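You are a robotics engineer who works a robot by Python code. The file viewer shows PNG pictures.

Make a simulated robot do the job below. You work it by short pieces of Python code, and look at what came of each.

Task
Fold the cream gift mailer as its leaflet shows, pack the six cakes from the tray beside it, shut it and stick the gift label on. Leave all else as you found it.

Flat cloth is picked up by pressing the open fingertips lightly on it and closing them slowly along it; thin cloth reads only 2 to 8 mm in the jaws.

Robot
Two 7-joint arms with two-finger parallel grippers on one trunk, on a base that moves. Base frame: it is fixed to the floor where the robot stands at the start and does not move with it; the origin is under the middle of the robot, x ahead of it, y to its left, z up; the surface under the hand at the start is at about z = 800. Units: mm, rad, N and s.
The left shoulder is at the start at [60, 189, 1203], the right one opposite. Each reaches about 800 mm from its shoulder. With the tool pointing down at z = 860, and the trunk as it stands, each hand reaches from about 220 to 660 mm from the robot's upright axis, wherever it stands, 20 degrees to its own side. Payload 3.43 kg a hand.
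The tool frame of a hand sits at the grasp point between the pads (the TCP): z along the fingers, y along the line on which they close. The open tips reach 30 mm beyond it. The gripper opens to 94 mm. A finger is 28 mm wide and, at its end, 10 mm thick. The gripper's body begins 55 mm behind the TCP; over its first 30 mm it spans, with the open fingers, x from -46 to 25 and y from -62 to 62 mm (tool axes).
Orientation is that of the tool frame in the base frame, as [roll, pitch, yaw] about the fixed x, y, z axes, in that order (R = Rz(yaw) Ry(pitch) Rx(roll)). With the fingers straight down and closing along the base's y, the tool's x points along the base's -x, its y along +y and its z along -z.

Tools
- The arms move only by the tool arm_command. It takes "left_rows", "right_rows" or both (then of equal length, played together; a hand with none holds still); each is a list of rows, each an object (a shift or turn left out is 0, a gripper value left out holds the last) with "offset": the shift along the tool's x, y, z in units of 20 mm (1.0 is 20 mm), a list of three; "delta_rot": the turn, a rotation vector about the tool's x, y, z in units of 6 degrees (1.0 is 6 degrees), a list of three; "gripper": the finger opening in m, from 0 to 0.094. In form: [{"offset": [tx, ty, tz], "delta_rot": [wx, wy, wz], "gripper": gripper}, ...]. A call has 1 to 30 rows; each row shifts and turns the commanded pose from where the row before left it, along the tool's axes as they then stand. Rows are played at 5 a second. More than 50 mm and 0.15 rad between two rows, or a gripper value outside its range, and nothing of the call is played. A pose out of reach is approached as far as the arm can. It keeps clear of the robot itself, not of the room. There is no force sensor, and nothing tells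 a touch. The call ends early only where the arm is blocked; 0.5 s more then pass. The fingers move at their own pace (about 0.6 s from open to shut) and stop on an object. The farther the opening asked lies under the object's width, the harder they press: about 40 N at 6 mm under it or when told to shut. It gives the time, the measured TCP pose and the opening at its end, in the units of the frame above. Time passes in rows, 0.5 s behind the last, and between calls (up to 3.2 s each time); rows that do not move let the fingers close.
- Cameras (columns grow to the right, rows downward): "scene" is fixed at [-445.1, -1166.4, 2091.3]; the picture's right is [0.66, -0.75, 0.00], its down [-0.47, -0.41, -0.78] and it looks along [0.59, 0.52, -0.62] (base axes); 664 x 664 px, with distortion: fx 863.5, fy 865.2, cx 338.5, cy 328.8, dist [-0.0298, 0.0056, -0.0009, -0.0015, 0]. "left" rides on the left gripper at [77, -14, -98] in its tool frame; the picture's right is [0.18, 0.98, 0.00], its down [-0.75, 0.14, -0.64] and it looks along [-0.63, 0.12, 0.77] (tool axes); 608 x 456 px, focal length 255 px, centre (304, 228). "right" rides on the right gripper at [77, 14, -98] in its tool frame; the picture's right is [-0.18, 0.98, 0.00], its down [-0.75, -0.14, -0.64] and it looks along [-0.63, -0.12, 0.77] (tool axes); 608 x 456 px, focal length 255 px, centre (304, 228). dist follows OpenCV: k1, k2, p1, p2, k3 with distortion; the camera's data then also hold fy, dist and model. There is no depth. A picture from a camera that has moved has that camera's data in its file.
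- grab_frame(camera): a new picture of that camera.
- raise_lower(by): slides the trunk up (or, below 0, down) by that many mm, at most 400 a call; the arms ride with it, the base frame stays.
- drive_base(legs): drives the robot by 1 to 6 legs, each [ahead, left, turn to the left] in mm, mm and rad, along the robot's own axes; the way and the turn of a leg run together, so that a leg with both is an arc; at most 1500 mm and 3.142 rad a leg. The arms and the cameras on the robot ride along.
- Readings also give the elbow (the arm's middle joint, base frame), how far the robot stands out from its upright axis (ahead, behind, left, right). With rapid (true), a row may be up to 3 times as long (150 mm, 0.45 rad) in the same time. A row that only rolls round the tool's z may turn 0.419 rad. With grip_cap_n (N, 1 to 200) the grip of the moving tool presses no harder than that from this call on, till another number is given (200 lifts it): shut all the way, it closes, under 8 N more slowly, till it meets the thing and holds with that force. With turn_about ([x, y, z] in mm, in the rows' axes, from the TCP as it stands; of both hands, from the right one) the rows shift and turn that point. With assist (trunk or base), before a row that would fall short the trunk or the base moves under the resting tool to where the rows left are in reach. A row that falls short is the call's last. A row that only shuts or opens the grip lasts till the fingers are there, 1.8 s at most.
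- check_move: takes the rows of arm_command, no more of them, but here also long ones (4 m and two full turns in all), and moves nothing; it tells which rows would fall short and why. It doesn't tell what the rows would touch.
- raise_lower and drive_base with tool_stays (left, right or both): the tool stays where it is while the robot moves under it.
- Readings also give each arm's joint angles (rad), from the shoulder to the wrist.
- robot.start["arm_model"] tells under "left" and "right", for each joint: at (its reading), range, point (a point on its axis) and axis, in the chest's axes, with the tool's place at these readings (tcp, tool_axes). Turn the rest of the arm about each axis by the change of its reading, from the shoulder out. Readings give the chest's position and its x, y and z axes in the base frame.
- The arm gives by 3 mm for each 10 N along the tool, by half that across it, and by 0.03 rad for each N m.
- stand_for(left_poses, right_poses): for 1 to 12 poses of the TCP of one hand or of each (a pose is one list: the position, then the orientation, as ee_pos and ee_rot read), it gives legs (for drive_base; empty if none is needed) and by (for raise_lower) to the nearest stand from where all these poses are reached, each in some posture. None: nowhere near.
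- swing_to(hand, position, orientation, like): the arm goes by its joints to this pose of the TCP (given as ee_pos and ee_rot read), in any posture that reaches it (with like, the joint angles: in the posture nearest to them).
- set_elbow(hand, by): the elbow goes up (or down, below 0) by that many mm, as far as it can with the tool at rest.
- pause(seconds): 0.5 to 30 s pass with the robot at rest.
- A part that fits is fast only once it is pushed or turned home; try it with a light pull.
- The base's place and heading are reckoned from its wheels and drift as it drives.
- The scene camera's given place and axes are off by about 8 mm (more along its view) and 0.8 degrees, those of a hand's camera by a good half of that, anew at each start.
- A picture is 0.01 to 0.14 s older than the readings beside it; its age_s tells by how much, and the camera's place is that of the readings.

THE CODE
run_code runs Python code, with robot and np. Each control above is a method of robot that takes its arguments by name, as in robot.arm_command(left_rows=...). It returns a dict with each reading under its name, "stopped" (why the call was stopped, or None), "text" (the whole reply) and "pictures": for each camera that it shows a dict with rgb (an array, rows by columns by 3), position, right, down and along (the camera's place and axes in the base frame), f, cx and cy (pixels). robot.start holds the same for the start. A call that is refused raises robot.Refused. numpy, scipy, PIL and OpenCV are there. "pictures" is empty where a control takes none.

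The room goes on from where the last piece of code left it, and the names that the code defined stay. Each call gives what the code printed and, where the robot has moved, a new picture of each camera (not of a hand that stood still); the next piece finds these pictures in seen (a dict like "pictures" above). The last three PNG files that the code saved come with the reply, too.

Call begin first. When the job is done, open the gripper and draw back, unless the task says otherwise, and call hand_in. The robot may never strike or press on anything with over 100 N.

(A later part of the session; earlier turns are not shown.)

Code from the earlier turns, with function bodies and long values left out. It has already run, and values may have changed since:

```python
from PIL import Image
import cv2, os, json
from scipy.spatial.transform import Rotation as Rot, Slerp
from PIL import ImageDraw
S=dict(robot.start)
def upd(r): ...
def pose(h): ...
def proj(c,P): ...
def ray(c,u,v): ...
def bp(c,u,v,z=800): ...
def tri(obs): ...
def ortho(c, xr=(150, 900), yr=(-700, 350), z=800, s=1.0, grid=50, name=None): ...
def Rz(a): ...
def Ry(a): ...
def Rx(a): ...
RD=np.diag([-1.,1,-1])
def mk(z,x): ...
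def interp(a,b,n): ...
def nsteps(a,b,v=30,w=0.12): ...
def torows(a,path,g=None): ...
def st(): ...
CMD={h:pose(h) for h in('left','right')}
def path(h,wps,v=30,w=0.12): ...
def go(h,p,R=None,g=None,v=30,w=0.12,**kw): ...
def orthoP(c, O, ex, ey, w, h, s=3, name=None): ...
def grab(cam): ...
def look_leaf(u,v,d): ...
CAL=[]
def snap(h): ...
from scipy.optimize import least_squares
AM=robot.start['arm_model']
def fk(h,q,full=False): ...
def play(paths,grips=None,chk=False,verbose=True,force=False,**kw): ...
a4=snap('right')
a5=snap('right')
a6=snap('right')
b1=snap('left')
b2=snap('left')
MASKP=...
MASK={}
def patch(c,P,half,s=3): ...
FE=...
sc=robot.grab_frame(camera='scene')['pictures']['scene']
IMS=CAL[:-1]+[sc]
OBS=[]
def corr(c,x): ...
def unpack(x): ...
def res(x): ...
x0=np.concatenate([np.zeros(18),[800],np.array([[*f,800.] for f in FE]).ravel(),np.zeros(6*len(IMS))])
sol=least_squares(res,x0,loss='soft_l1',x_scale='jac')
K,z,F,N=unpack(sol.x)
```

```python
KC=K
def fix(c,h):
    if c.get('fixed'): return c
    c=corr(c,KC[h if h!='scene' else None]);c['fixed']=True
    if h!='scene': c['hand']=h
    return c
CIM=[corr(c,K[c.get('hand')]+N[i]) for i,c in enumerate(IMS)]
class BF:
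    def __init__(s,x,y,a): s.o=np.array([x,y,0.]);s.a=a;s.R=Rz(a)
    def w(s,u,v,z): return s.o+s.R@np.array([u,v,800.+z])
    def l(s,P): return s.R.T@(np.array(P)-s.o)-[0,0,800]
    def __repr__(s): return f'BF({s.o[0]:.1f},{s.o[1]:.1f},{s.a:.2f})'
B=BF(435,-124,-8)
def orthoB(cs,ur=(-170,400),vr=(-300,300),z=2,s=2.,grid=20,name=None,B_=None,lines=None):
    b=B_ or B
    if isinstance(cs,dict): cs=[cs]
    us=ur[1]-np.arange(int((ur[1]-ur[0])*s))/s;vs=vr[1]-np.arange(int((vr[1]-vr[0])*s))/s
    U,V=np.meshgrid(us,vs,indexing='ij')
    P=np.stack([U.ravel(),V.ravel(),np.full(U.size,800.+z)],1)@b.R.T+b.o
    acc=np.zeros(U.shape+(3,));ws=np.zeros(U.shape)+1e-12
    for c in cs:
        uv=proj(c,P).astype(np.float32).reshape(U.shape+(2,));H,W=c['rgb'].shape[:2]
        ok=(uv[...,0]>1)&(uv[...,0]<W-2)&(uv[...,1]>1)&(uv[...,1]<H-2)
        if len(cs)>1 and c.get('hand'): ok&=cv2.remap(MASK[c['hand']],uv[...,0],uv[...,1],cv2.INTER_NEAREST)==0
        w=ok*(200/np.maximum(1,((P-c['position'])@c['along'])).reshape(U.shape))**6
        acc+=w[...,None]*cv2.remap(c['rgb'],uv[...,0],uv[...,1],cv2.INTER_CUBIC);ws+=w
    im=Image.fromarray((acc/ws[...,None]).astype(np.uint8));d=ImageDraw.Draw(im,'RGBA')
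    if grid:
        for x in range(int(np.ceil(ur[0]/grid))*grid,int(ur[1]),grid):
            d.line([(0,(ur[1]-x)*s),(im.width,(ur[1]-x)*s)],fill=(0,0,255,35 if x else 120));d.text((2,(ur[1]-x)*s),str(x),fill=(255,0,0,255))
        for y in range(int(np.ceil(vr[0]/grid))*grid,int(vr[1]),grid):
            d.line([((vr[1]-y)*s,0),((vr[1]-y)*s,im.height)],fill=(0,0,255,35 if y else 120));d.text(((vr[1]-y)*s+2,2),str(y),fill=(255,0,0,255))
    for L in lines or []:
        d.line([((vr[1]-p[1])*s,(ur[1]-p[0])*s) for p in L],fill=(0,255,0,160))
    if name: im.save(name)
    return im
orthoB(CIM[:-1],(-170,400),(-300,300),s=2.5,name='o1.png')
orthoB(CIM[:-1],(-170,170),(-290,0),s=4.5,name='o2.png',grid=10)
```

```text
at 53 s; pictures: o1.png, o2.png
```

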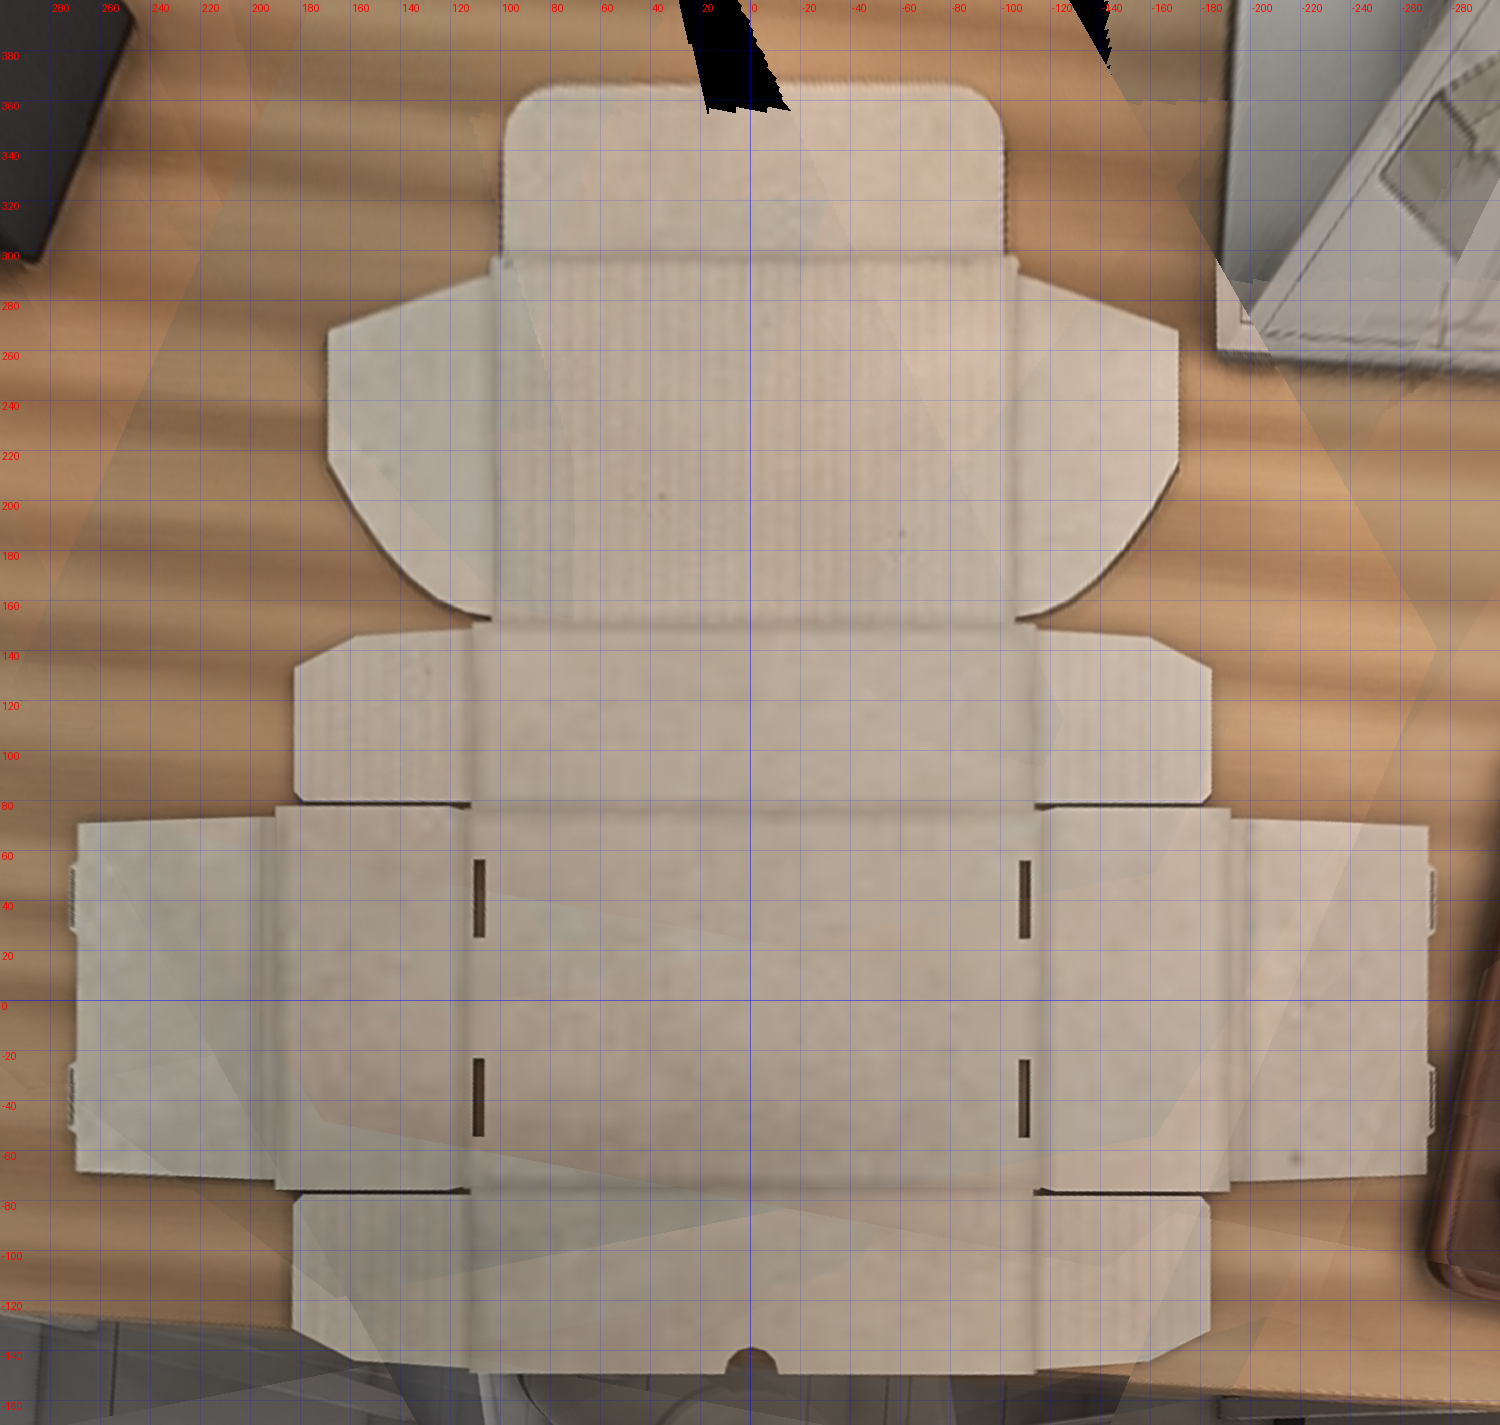

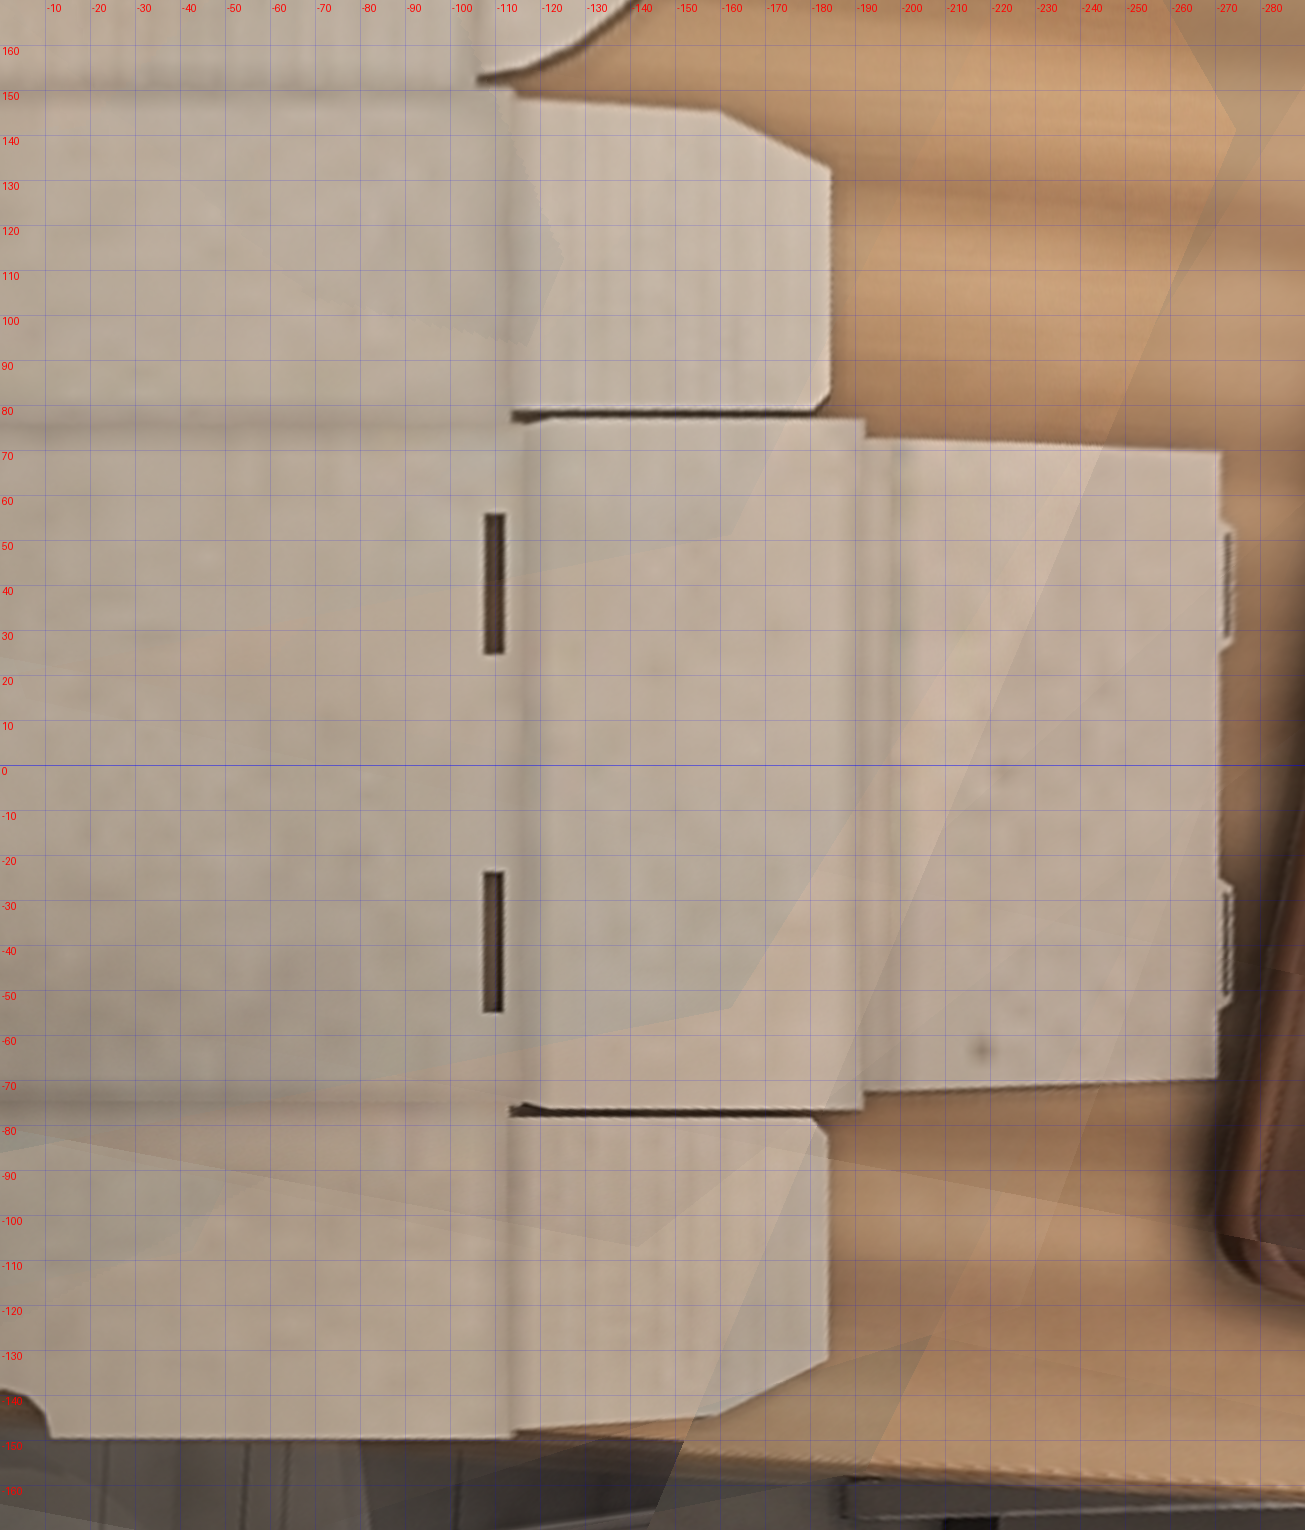

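```python
B=BF(435.3,-124.3,-8.05)
def grab(cam):
    r=robot.grab_frame(camera=cam);upd(r);return fix(r['pictures'][cam],cam)
def snap(h,wait=0.5):
    if wait: upd(robot.pause(seconds=wait))
    c=grab(h)
    if h!='scene': c['pose']=pose(h)
    return c
go('left',[400,100,1000],Rz(-8)@RD)
Rside=Rz(-70)@Ry(-35)@RD
go('left',[420,-30,1000],Rside)
go('right',[420,-230,950],Rz(90)@RD,g=40)
g1=snap('left');pr=pose('right')
# side view in right tool frame: plane x=+14 or -14
def toolview(c,pr,plane,off,name,s=6):
    p,R=pr
    if plane=='x': im=orthoP(c,p+R@np.array([off,-90,-150]),R[:,1],R[:,2],180,200,s)
    else: im=orthoP(c,p+R@np.array([-80,off,-150]),R[:,0],R[:,2],200,200,s)
    d=ImageDraw.Draw(im,'RGBA');o=-90 if plane=='x' else -80
    for a in range(0,200,10):
        d.line([(a*s,0),(a*s,im.height)],fill=(0,255,0,50));d.text((a*s+2,2),str(a+o),fill='red')
        d.line([(0,a*s),(im.width,a*s)],fill=(0,255,0,50));d.text((2,a*s),str(a-150),fill='red')
    im.save(name)
print(pr[1].T@(g1['position']-pr[0]))
toolview(g1,pr,'x',-14,'o1.png')
```

```text
left at [ 397.6  100.8 1000.4] err [-2.4  0.8  0.4] [ 0.3  0.  -0.3] w 93.9
left at [ 419.5  -30.7 1002.4] err [-0.5 -0.7  2.4] [0.2 0.1 0.1] w 93.9
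right at [ 418.5 -227.6  949.5] err [-1.5  2.4 -0.5] [-0.2  0.2  0.2] w 39.5
[-307.292   59.687  -90.091]
at 61 s; pictures: scene, right, left, o1.png
```

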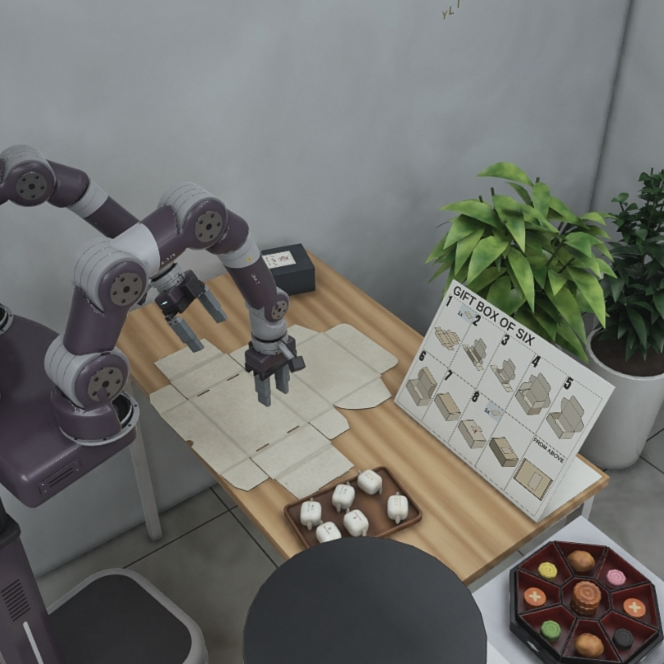

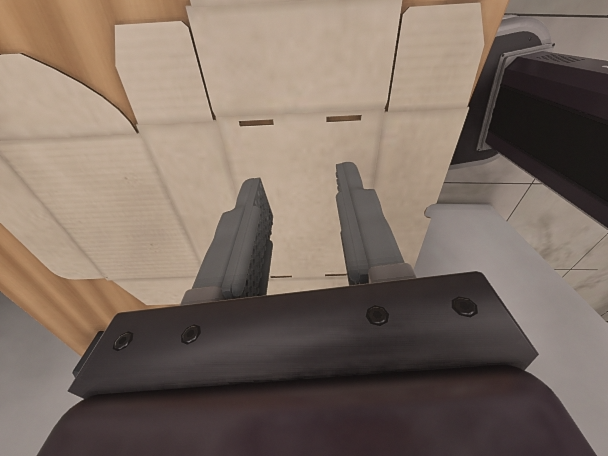

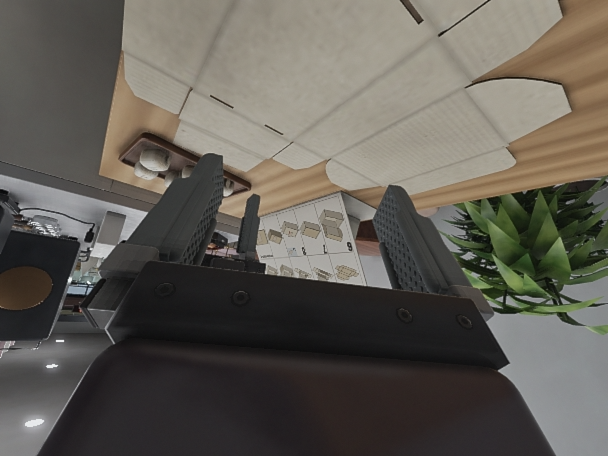

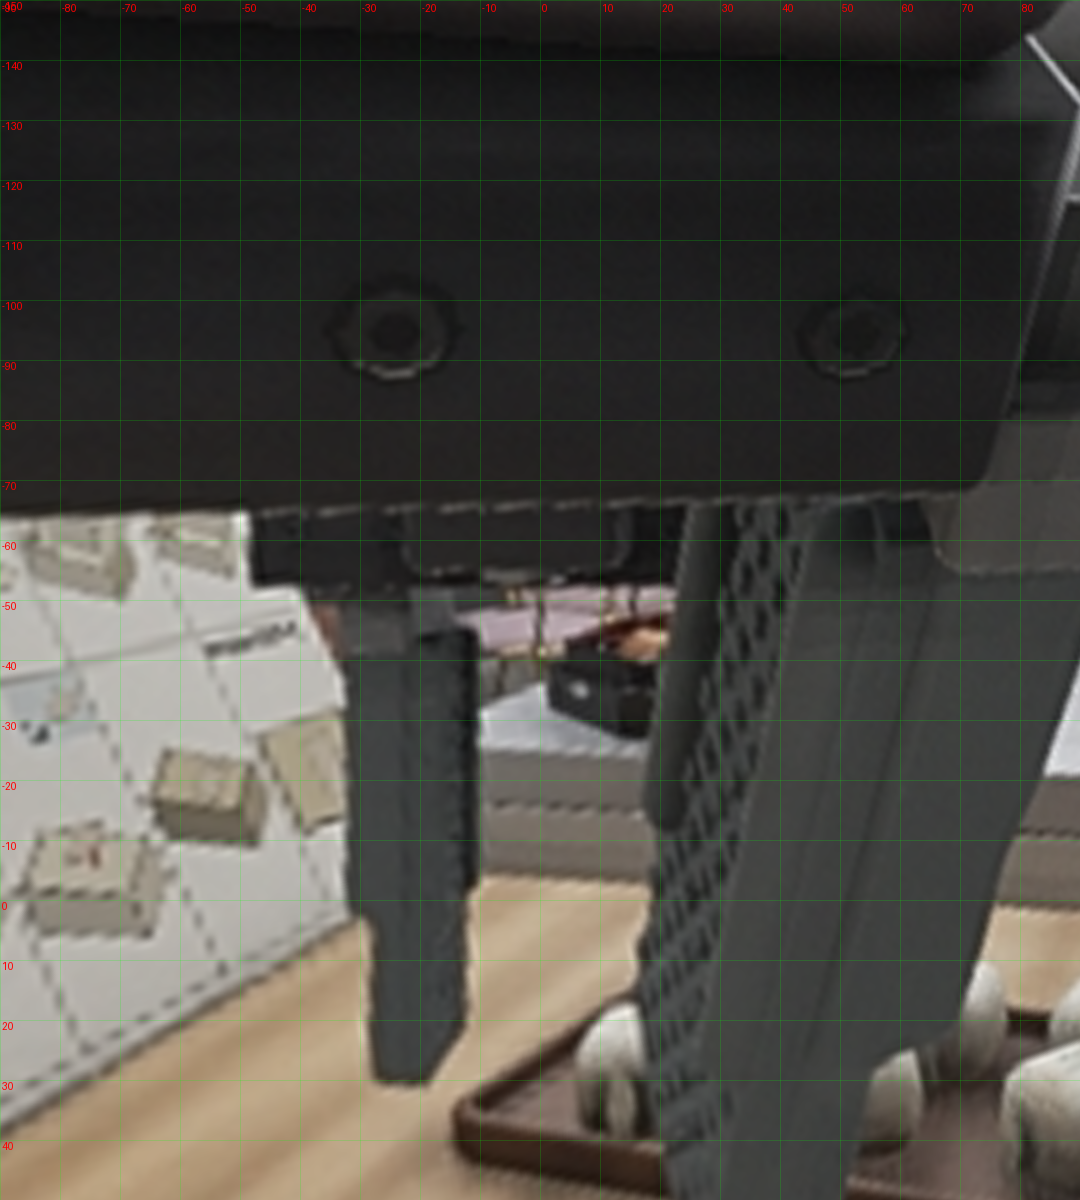

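```python
go('left',[420,0,1040],Rz(-90)@Ry(-20)@RD)
go('right',[405,-190,900],Rz(90)@RD,g=20)
g1=snap('left');pr=pose('right');print(pr[1].T@(g1['position']-pr[0]))
toolview(g1,pr,'x',-13,'o1.png')
own=snap('right');toolview(own,pose('right'),'x',13,'o3.png')
go('right',[425,-190,900],Rz(0)@RD,g=0)
g2=snap('left');pr2=pose('right');print(pr2[1].T@(g2['position']-pr2[0]))
toolview(g2,pr2,'y',9,'o2.png')
```

```text
left at [ 419.2   -2.1 1041.4] err [-0.8 -2.1  1.4] [0.1 0.2 0.1] w 93.9
right at [ 403.  -189.3  898.8] err [-2.   0.7 -1.2] [ 0.1  0.1 -0.1] w 19.5
[-295.94     1.587 -209.393]
right at [ 427.  -191.5  899.2] err [ 2.  -1.5 -0.8] [ 0.2 -0.  -0.1] w 0.2
[  23.821  298.694 -207.914]
at 69 s; pictures: scene, right, left, o1.png, o3.png, o2.png
```

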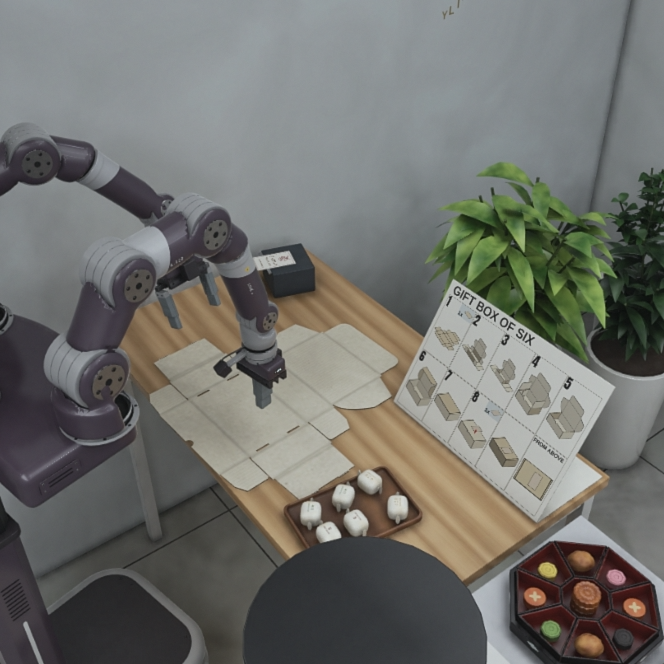

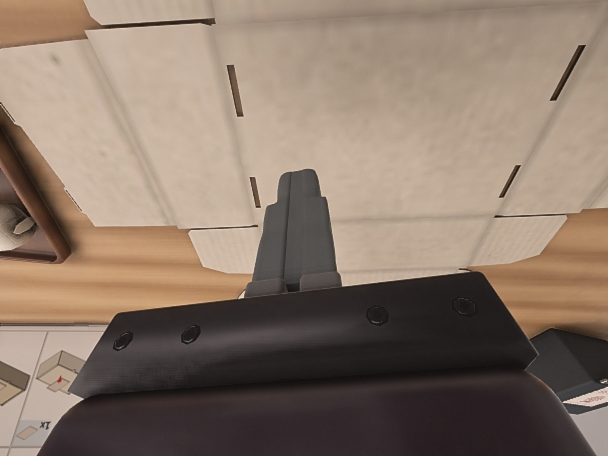

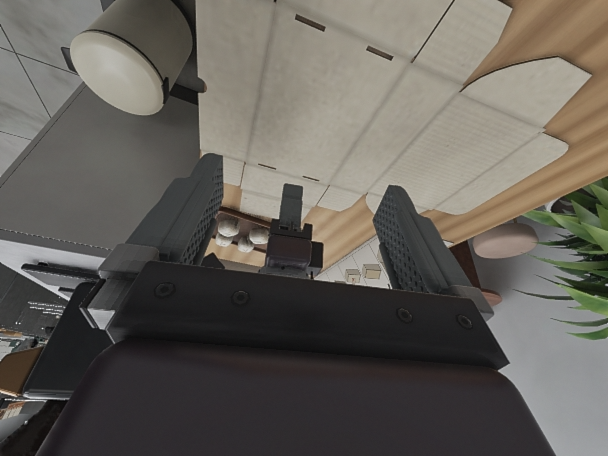

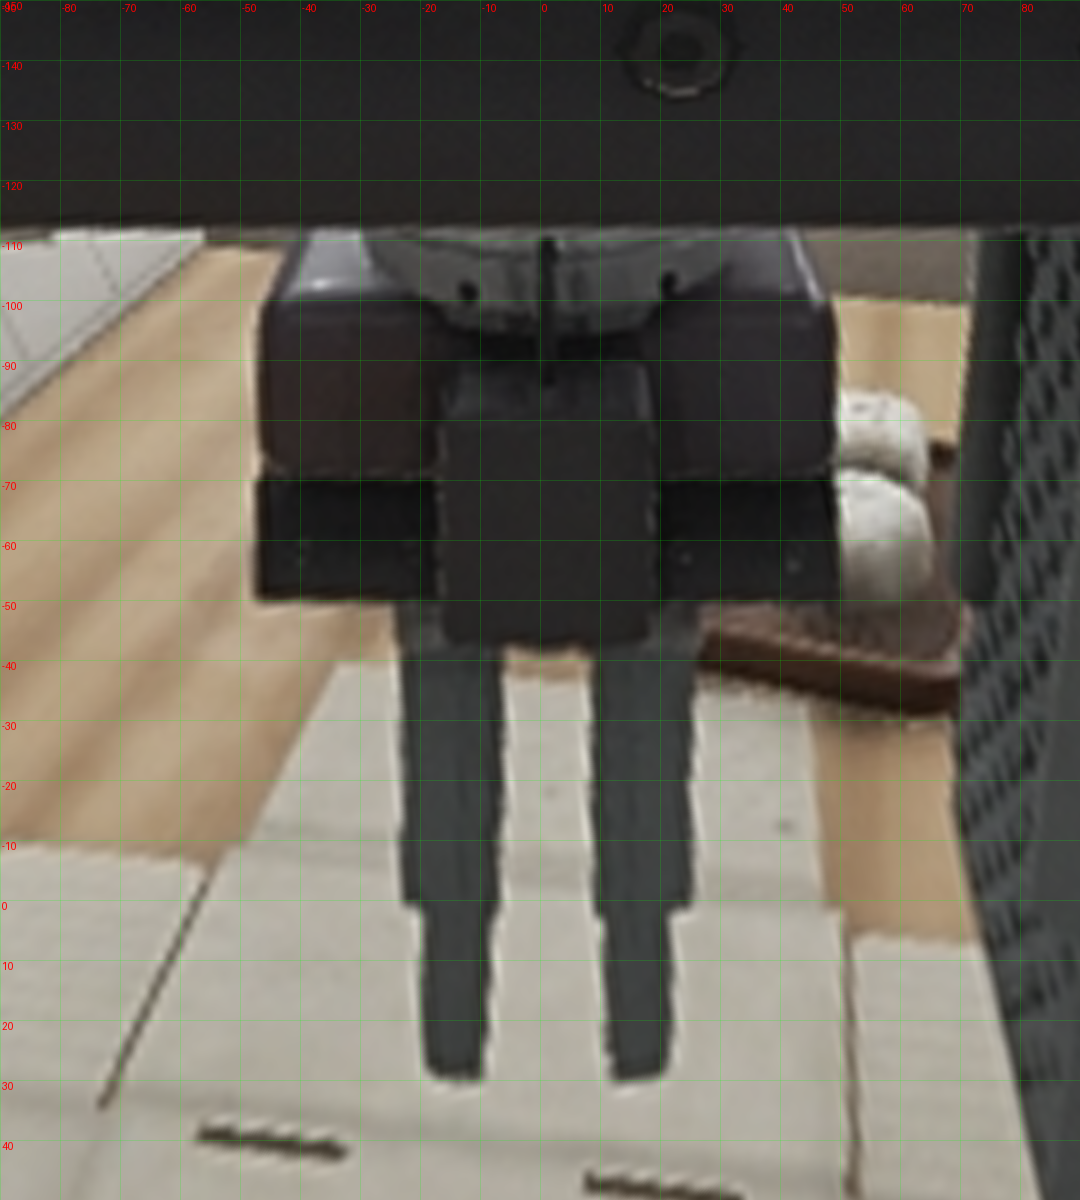

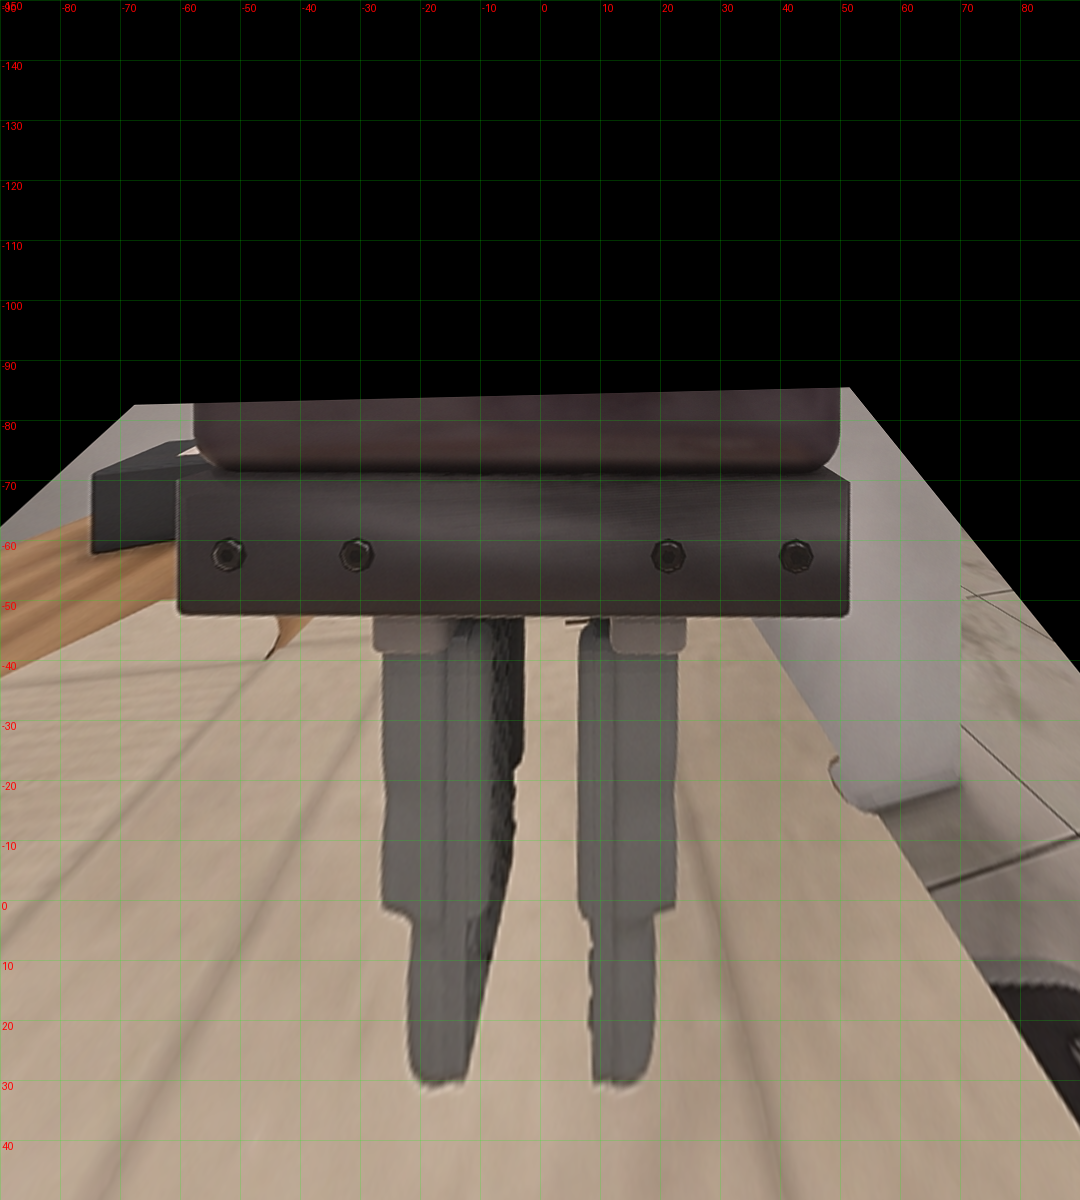

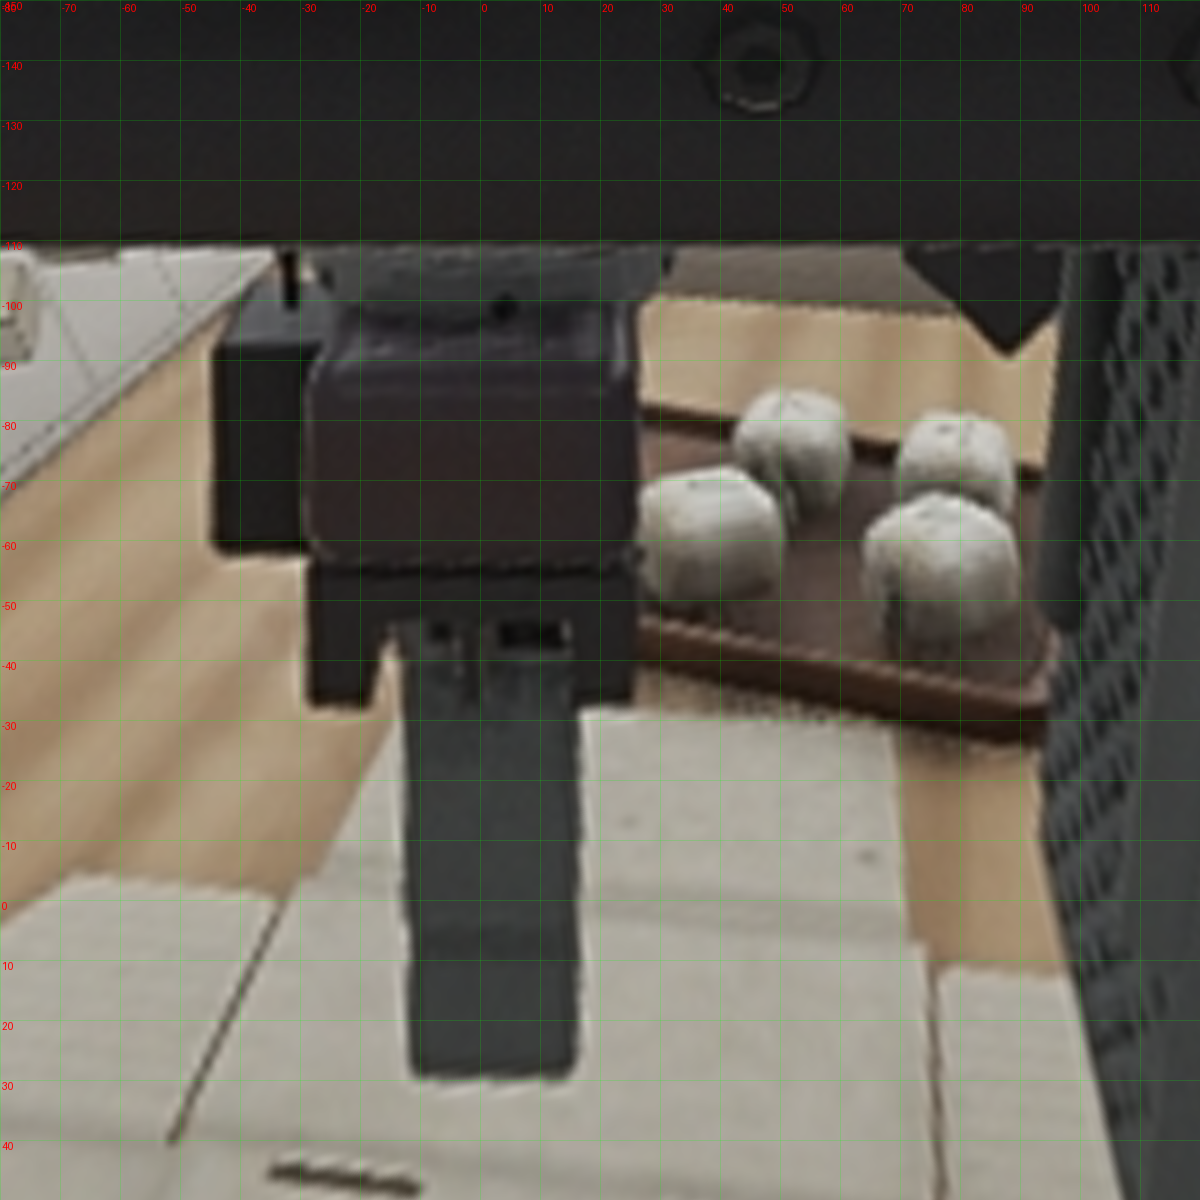

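```python
from matplotlib.path import Path as MPath
```

```text
Traceback (most recent call last):
  File "code14", line 2, in <module>
    from matplotlib.path import Path as MPath
ModuleNotFoundError: No module named 'matplotlib'
at 69 s; pictures: none, as the robot has not moved
```

```python
PAN={}
def addp(n,par,hp,out,poly): PAN[n]=dict(par=par,hp=np.array([*hp,0.]),out=np.array([*out,0.]),poly=np.array(poly,float))
addp('bot',None,(0,0),(1,0),[(-75.5,-116),(75.5,-116),(75.5,116),(-75.5,116)])
addp('F','bot',(-75.5,0),(-1,0),[(-75.5,-113),(-149.5,-113),(-149.5,-11),(-139,0),(-149.5,11),(-149.5,113),(-75.5,113)])
addp('K','bot',(75.5,0),(1,0),[(75.5,-113),(150.5,-113),(150.5,113),(75.5,113)])
addp('lid','K',(150.5,0),(1,0),[(150.5,-105),(297,-105),(297,105),(150.5,105)])
addp('tuck','lid',(297,0),(1,0),[(297,-100),(346,-100),(360,-94),(366,-80),(366,80),(360,94),(346,100),(297,100)])
for sn,s in(('L',1),('R',-1)):
    m=lambda P:[(u,s*v) for u,v in P]
    addp('eF'+sn,'F',(0,s*113),(0,s),m([(-78,113),(-78,180),(-82,184),(-132,184),(-144.5,159),(-147.5,113)]))
    addp('eK'+sn,'K',(0,s*113),(0,s),m([(78,113),(78,180),(82,184),(132,184),(144.5,159),(148,113)]))
    addp('S'+sn,'bot',(0,s*116),(0,s),m([(-76.5,116),(-76.5,190.5),(76.5,190.5),(76.5,116)]))
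    addp('b'+sn,'S'+sn,(0,s*190.5),(0,s),m([(-72.5,190.5),(-72.5,198),(72.5,198),(72.5,190.5)]))
    addp('I'+sn,'b'+sn,(0,s*198),(0,s),m([(-72.5,198),(-69.5,270.5),(69.5,270.5),(72.5,198)]))
    addp('w'+sn,'lid',(0,s*105),(0,s),m([(153,105),(155,117),(160,127),(168,137),(180,148),(197,160),(215,170),(268,170),(290,105)]))
HZ=1.0
def ptf(ang):
    T={'bot':(np.eye(3),np.zeros(3))}
    for n,p in PAN.items():
        if n=='bot':continue
        R0,t0=T[p['par']];ax=np.cross(p['out'],[0,0,1.]);R=Rot.from_rotvec(ax*np.radians(ang.get(n,0))).as_matrix()
        hp=p['hp']+[0,0,HZ];T[n]=(R0@R,R0@(hp-R@hp)+t0)
    return T
def ppt(ang,n,u,v,z=1.0):
    R,t=ptf(ang)[n];return R@np.array([u,v,z])+t
def ppolys(ang,b=None):
    b=b or B;T=ptf(ang)
    return {n:(np.c_[p['poly'],np.full(len(p['poly']),1.)]@T[n][0].T+T[n][1]+[0,0,800])@b.R.T+b.o for n,p in PAN.items()}
ANG={}
def overlay(c,ang=None,name=None,crop=None,s=2,b=None,only=None,draw=True):
    ang=ANG if ang is None else ang
    im=Image.fromarray(c['rgb']);crop=crop or (0,0,im.width,im.height)
    im=im.crop(crop).resize((int((crop[2]-crop[0])*s),int((crop[3]-crop[1])*s)),Image.BICUBIC);d=ImageDraw.Draw(im,'RGBA')
    if draw:
      for n,P in ppolys(ang,b).items():
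        if only and n not in only: continue
        for i in range(len(P)):
            uv=proj(c,np.linspace(P[i],P[(i+1)%len(P)],12))
            uv=uv[uv[:,0]>-9000]
            if len(uv)>1: d.line([tuple((q+0.5-crop[:2])*s) for q in uv],fill=(255,0,0,150),width=1)
    if name: im.save(name)
    return im
def gboxes(h,g):
    s=1 if h=='right' else -1;a=g/2
    return {'tip+':((-14,a,2),(14,a+10,30)),'tip-':((-14,-a-10,2),(14,-a,30)),'fin+':((-14,a,-55),(14,a+15,2)),'fin-':((-14,-a-15,-55),(14,-a,2)),
     'body':((-28,-49,-112),(25,49,-53)),'blk':((-46,-18,-105),(-28,18,-55)),'cam':((60,s*14-24,-135),(108,s*14+24,-85)),'stalk':((20,-15,-150),(80,15,-115)),'wrist':((-40,-40,-245),(40,40,-112))}
PS={}
for n,p in PAN.items():
    P=p['poly'];pts=[np.linspace(P[i],P[(i+1)%len(P)],max(2,int(np.linalg.norm(P[i]-P[(i+1)%len(P)])/2))) for i in range(len(P))]
    g=np.array([(a,b) for a in np.arange(P[:,0].min(),P[:,0].max(),4) for b in np.arange(P[:,1].min(),P[:,1].max(),4)])
    g=g[[cv2.pointPolygonTest(P.astype(np.float32),(float(a),float(b)),False)>0 for a,b in g]]
    q=np.vstack(pts+[g]);PS[n]=np.c_[q,np.ones(len(q))]
def sdbox(P,lo,hi):
    q=np.maximum(np.array(lo)-P,P-np.array(hi));return np.linalg.norm(np.maximum(q,0),axis=1)+np.minimum(q.max(1),0)
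def clear(h,ps,g,ang,b=None,thr=8):
    b=b or B;p,R=ps;T=ptf(ang);out={}
    for n in PAN:
        P=(((PS[n]@T[n][0].T+T[n][1]+[0,0,800])@b.R.T+b.o)-p)@R
        best=min((sdbox(P,*bx).min()-1,k) for k,bx in gboxes(h,g).items())
        if best[0]<thr: out[n]=(round(float(best[0]),1),best[1])
    lo=min((float((corners(bx)@R.T+p)[:,2].min()-800),k) for k,bx in gboxes(h,g).items())
    if lo[0]<thr: out['table']=(round(lo[0],1),lo[1])
    return out
def corners(bx): return np.array([[x,y,z] for x in(bx[0][0],bx[1][0]) for y in(bx[0][1],bx[1][1]) for z in(bx[0][2],bx[1][2])],float)
def handdist(pl,gl,pr,gr):
    best=(1e9,)
    for k,bx in gboxes('left',gl).items():
        G=np.stack(np.meshgrid(*[np.linspace(bx[0][i],bx[1][i],6) for i in range(3)]),-1).reshape(-1,3)
        P=((G@pl[1].T+pl[0])-pr[0])@pr[1]
        for k2,b2 in gboxes('right',gr).items(): best=min(best,(round(float(sdbox(P,*b2).min()),1),k,k2))
    return best
def ik(h,ps,q0=None,tries=1):
    rg=np.array(AM[h]['range']);lo,hi=rg[:,0]+.03,rg[:,1]-.03
    q0=np.array(S[h+'_joint angles'] if q0 is None else q0);out=[]
    for t in range(tries):
        qi=np.clip(q0,lo+1e-3,hi-1e-3) if t==0 else np.random.uniform(lo,hi)
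        def f(q):
            p,R=fk(h,q);return np.r_[p-ps[0],200*Rot.from_matrix(R@ps[1].T).as_rotvec(),0.05*(q-qi)]
        s=least_squares(f,qi,bounds=(lo,hi),max_nfev=60);out.append((np.linalg.norm(s.fun[:6]),s.x))
    return out[0] if tries==1 else out
def TP(u,v,z,R,tip=(0,0,30),b=None):
    # pose with tool point 'tip' at box point, R given in box axes
    b=b or B;Rw=b.R@R;return b.w(u,v,z)-Rw@np.array(tip,float),Rw
def settle(h,gain=0.5,t=0.5):
    upd(robot.pause(seconds=t))
    for k in ([h] if isinstance(h,str) else h):
        q,Q=pose(k);p,R=CMD[k];rv=Rot.from_matrix(Q@R.T).as_rotvec()
        print('settle',k,np.round(q-p,1),np.round(np.degrees(rv),2))
        CMD[k]=(p+gain*(q-p),Rot.from_rotvec(gain*rv).as_matrix()@R)
overlay(grab('scene'),name='o1.png',crop=(130,280,430,520),s=4)
for al in (15,25,35):
  for v in (60,100):
    ps=TP(-146,v,-15,Ry(-al)@RD);print(al,v,ps[0],ik('left',ps))
```

```text
15 60 [291.453 -43.358 813.978] (np.float64(0.00029078534691037564), array([-0.899,  0.446,  1.391,  1.157,  1.329, -0.185, -0.584]))
15 100 [297.054  -3.753 813.978] (np.float64(0.00096535092710754), array([-0.787,  0.376,  1.466,  1.21 ,  0.918, -0.198, -0.279]))
25 60 [286.587 -42.67  812.189] (np.float64(0.001937979599803421), array([-1.001,  0.364,  1.604,  1.039,  1.127, -0.363, -0.29 ]))
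25 100 [292.189  -3.064 812.189] (np.float64(0.0005352023562244677), array([-0.888,  0.333,  1.604,  1.172,  0.798, -0.413, -0.055]))
35 60 [282.103 -42.036 809.575] (np.float64(5.867947645349303e-05), array([-1.114,  0.43 ,  1.628,  1.034,  1.036, -0.584, -0.076]))
35 100 [287.705  -2.43  809.575] (np.float64(6.480743188625417e-05), array([-1.005,  0.41 ,  1.628,  1.168,  0.799, -0.655,  0.08 ]))
at 69 s; pictures: o1.png
```

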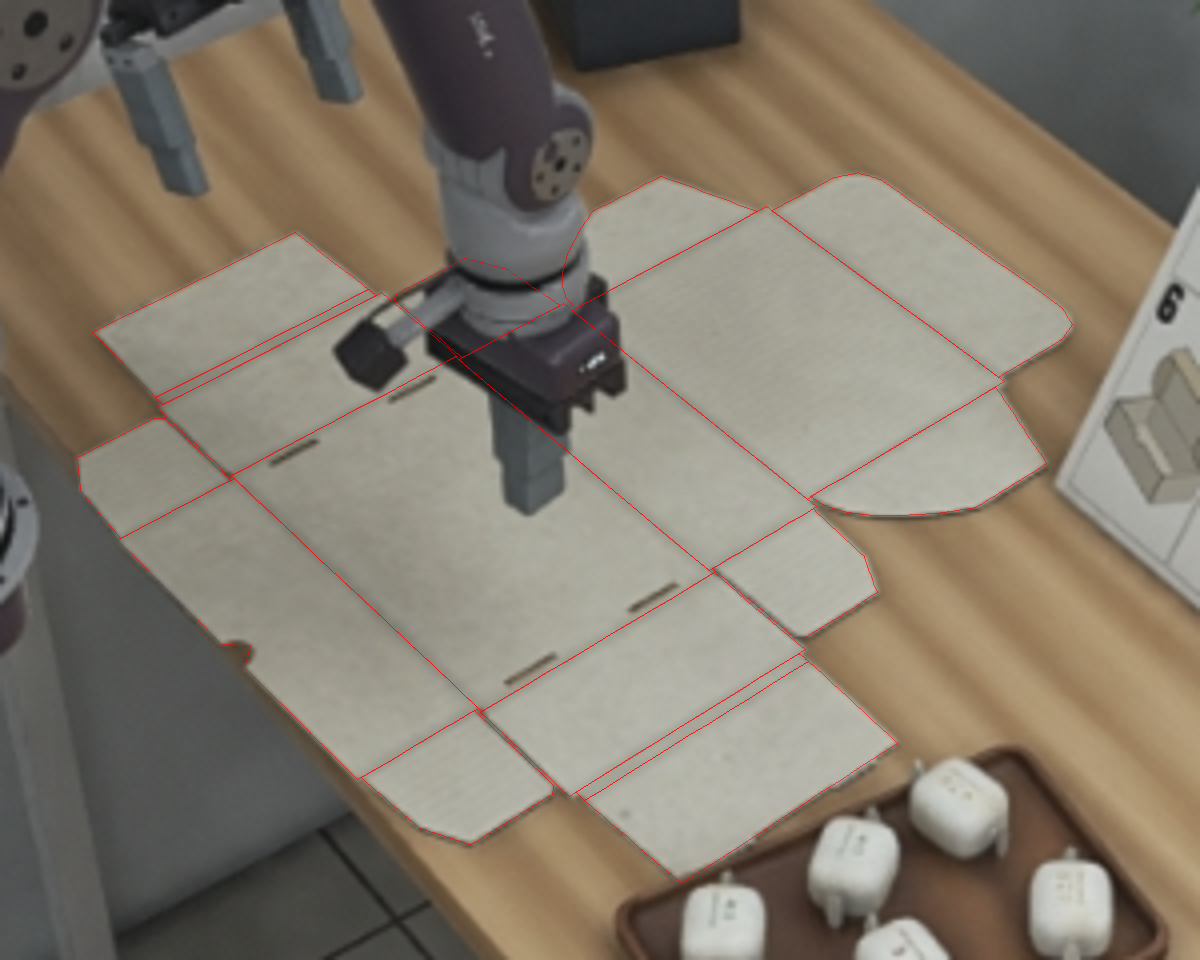

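```python
go('left',*TP(-100,110,120,Ry(-10)@RD),g=0)
go('right',*TP(10,-55,25,RD),g=60)
settle(['right','left'])
go('right',*TP(10,-55,8,RD),v=8);settle('right')
go('right',*TP(10,-55,-3,RD),v=3);upd(robot.pause(seconds=0.5));print(B.l(pose('right')[0]))
RF=Ry(-30)@RD;TC=(-14,0,30)
pth=path('left',[TP(-165,80,50,RF,TC),TP(-160,80,-15,RF,TC)],v=20)
play({'left':pth},chk=True)
play({'left':pth});settle('left');st()
```

```text
left at [345.5  -1.9 951.1] err [-1.  -1.2  1.6] [ 0.4  0.1 -0.1] w 0.0
right at [ 437.3 -178.4  856.2] err [-0.2  1.8  1.2] [-0.   0.1 -0.2] w 59.7
settle right [0.1 1.8 1. ] [-0.02  0.12 -0.06]
settle left [-3.4 -0.4  2.4] [0.46 0.2  0.07]
right at [ 437.4 -181.   837.7] err [-0.1 -0.8 -0.3] [-0.   0.1 -0.1] w 59.7
settle right [ 0.1 -0.4 -0.2] [-0.02  0.12 -0.06]
right at [ 436.9 -179.6  832.8] err [-0.6  0.6  5.8] [ 0.1 -0.  -0.1] w 60.3
[  9.427 -54.517  32.7  ]
left hand would fall short: row 6, 7, 10, 11 (row 6: the arm would meet the robot's body; short by 17.0 mm and 0.052 rad; the last pose is in reach with the trunk moved by -300.0 mm; with assist the robot looks for a place from which the rows are in reach)
left hand would fall short: row 6, 7, 10, 11 (row 6: the arm would meet the robot's body; short by 17.0 mm and 0.052 rad; the last pose is in reach with the trunk moved by -300.0 mm; with assist the robot looks for a place from which the rows are in reach)
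Traceback (most recent call last):
  File "code16", line 10, in <module>
    play({'left':pth});settle('left');st()
    ~~~~^^^^^^^^^^^^^^
  File "code8", line 32, in play
    print(t);raise RuntimeError('not in reach')
             ^^^^^^^^^^^^^^^^^^^^^^^^^^^^^^^^^^
RuntimeError: not in reach
at 76 s; pictures: scene, right, left
```

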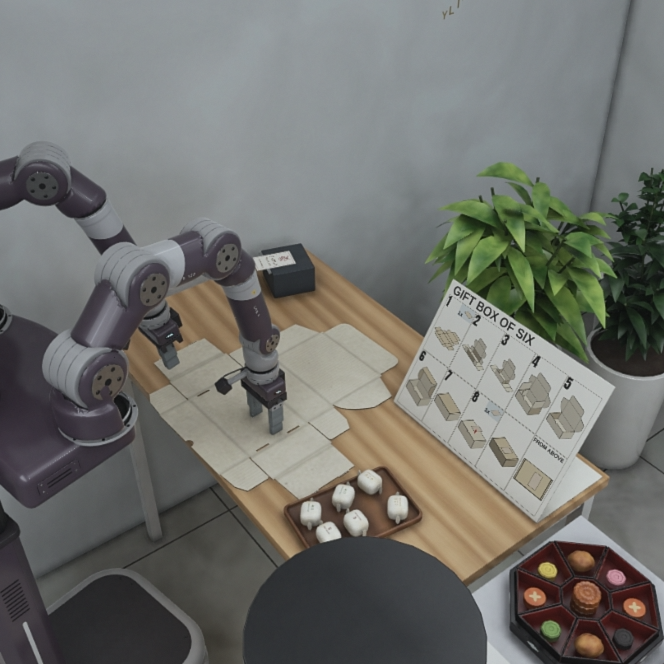

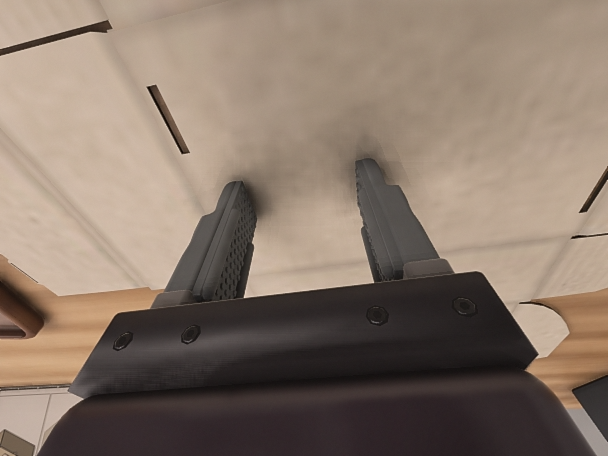

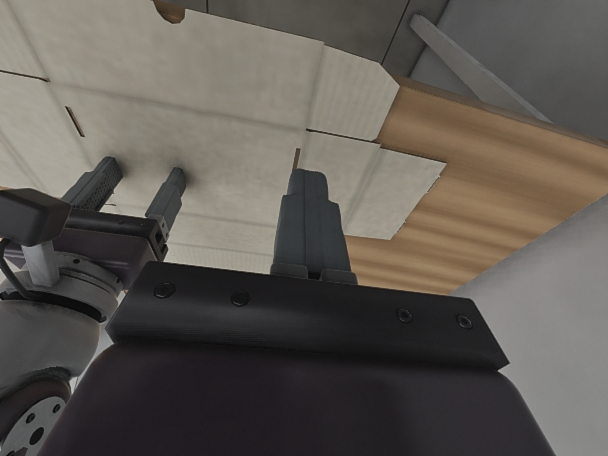

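```python
for al,rx in ((15,0),(20,0),(25,-20),(30,-30),(30,-45),(20,-20)):
    RF=Rx(rx)@Ry(-al)@RD
    pth=path('left',[TP(-165,90,50,RF,TC),TP(-160,90,-15,RF,TC)],v=20)
    print(al,rx,RF[:,2],end=' ');play({'left':pth},chk=True)
```

```text
15 0 [ 0.259  0.    -0.966] every row is in reach
20 0 [ 0.342  0.    -0.94 ] left hand would fall short: row 6 (row 6: the arm would meet the robot's body; short by 10.0 mm and 0.017 rad; another posture of the arm reaches the last pose; with assist the robot looks for a place from which the rows are in reach)
25 -20 [ 0.423 -0.31  -0.852] left hand would fall short: row 6 (row 6: the arm would meet the robot's body; short by 15.0 mm and 0.052 rad; another posture of the arm reaches the last pose; with assist the robot looks for a place from which the rows are in reach)
30 -30 [ 0.5   -0.433 -0.75 ] left hand would fall short: row 6, 7 (row 6: the arm would meet the robot's body; short by 9.0 mm and 0.052 rad; another posture of the arm reaches the last pose; with assist the robot looks for a place from which the rows are in reach)
30 -45 [ 0.5   -0.612 -0.612] left hand would fall short: row 7, 8 (row 7: the arm would meet the robot's body; short by 6.0 mm and 0.035 rad; another posture of the arm reaches the last pose; with assist the robot looks for a place from which the rows are in reach)
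20 -20 [ 0.342 -0.321 -0.883] every row is in reach
at 76 s; pictures: scene
```

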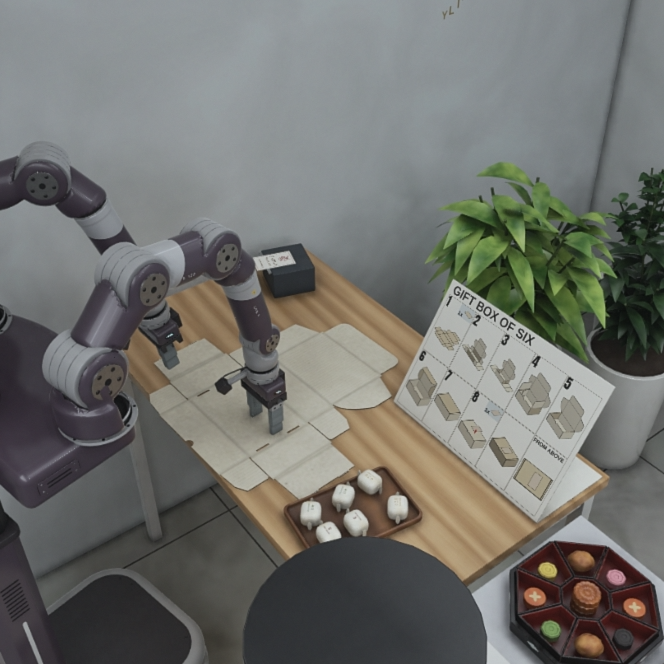

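```python
RF=Ry(-15)@RD
play({'left':path('left',[TP(-165,90,50,RF,TC),TP(-158,90,-22,RF,TC)],v=20)});settle('left',0.7)
def fw(th,al=15,d=15,v=90):
    t=np.radians(th);a=np.radians(al)
    if th<90-al: u,z=-75.5-74*np.cos(t)+d*np.sin(a),1+74*np.sin(t)-d*np.cos(a)
    else: u,z=-75.5-(74-d)*np.cos(t),1+(74-d)*np.sin(t)
    u-=np.sin(t);z-=np.cos(t)
    return TP(u,v,z,Ry(-al)@RD,TC)
go('left',*TP(-145.6,90,-23,RF,TC),v=4)
play({'left':path('left',[fw(t) for t in range(0,41,3)],v=4)})
cr=snap('right');cl=snap('left',0);cs=grab('scene')
ANG['F']=39
overlay(cs,name='o1.png',crop=(130,280,430,520),s=4);overlay(cl,name='o2.png')
```

```text
left at [267.  -10.6 803.9] err [-3.4 -0.5  0.5] [-0.2 -0.   0.2] w 0.0
settle left [-2.9 -0.   0.1] [-0.26 -0.03  0.16]
left at [284.2 -13.3 801.3] err [ 1.5 -1.5 -1.1] [-0.3 -0.   0.2] w 0.0
left at [298.8 -13.2 857.4] err [ 0.5  0.8 -0.3] [-0.1  0.5  0.2] w 0.0
at 85 s; pictures: scene, left, o1.png, o2.png
```

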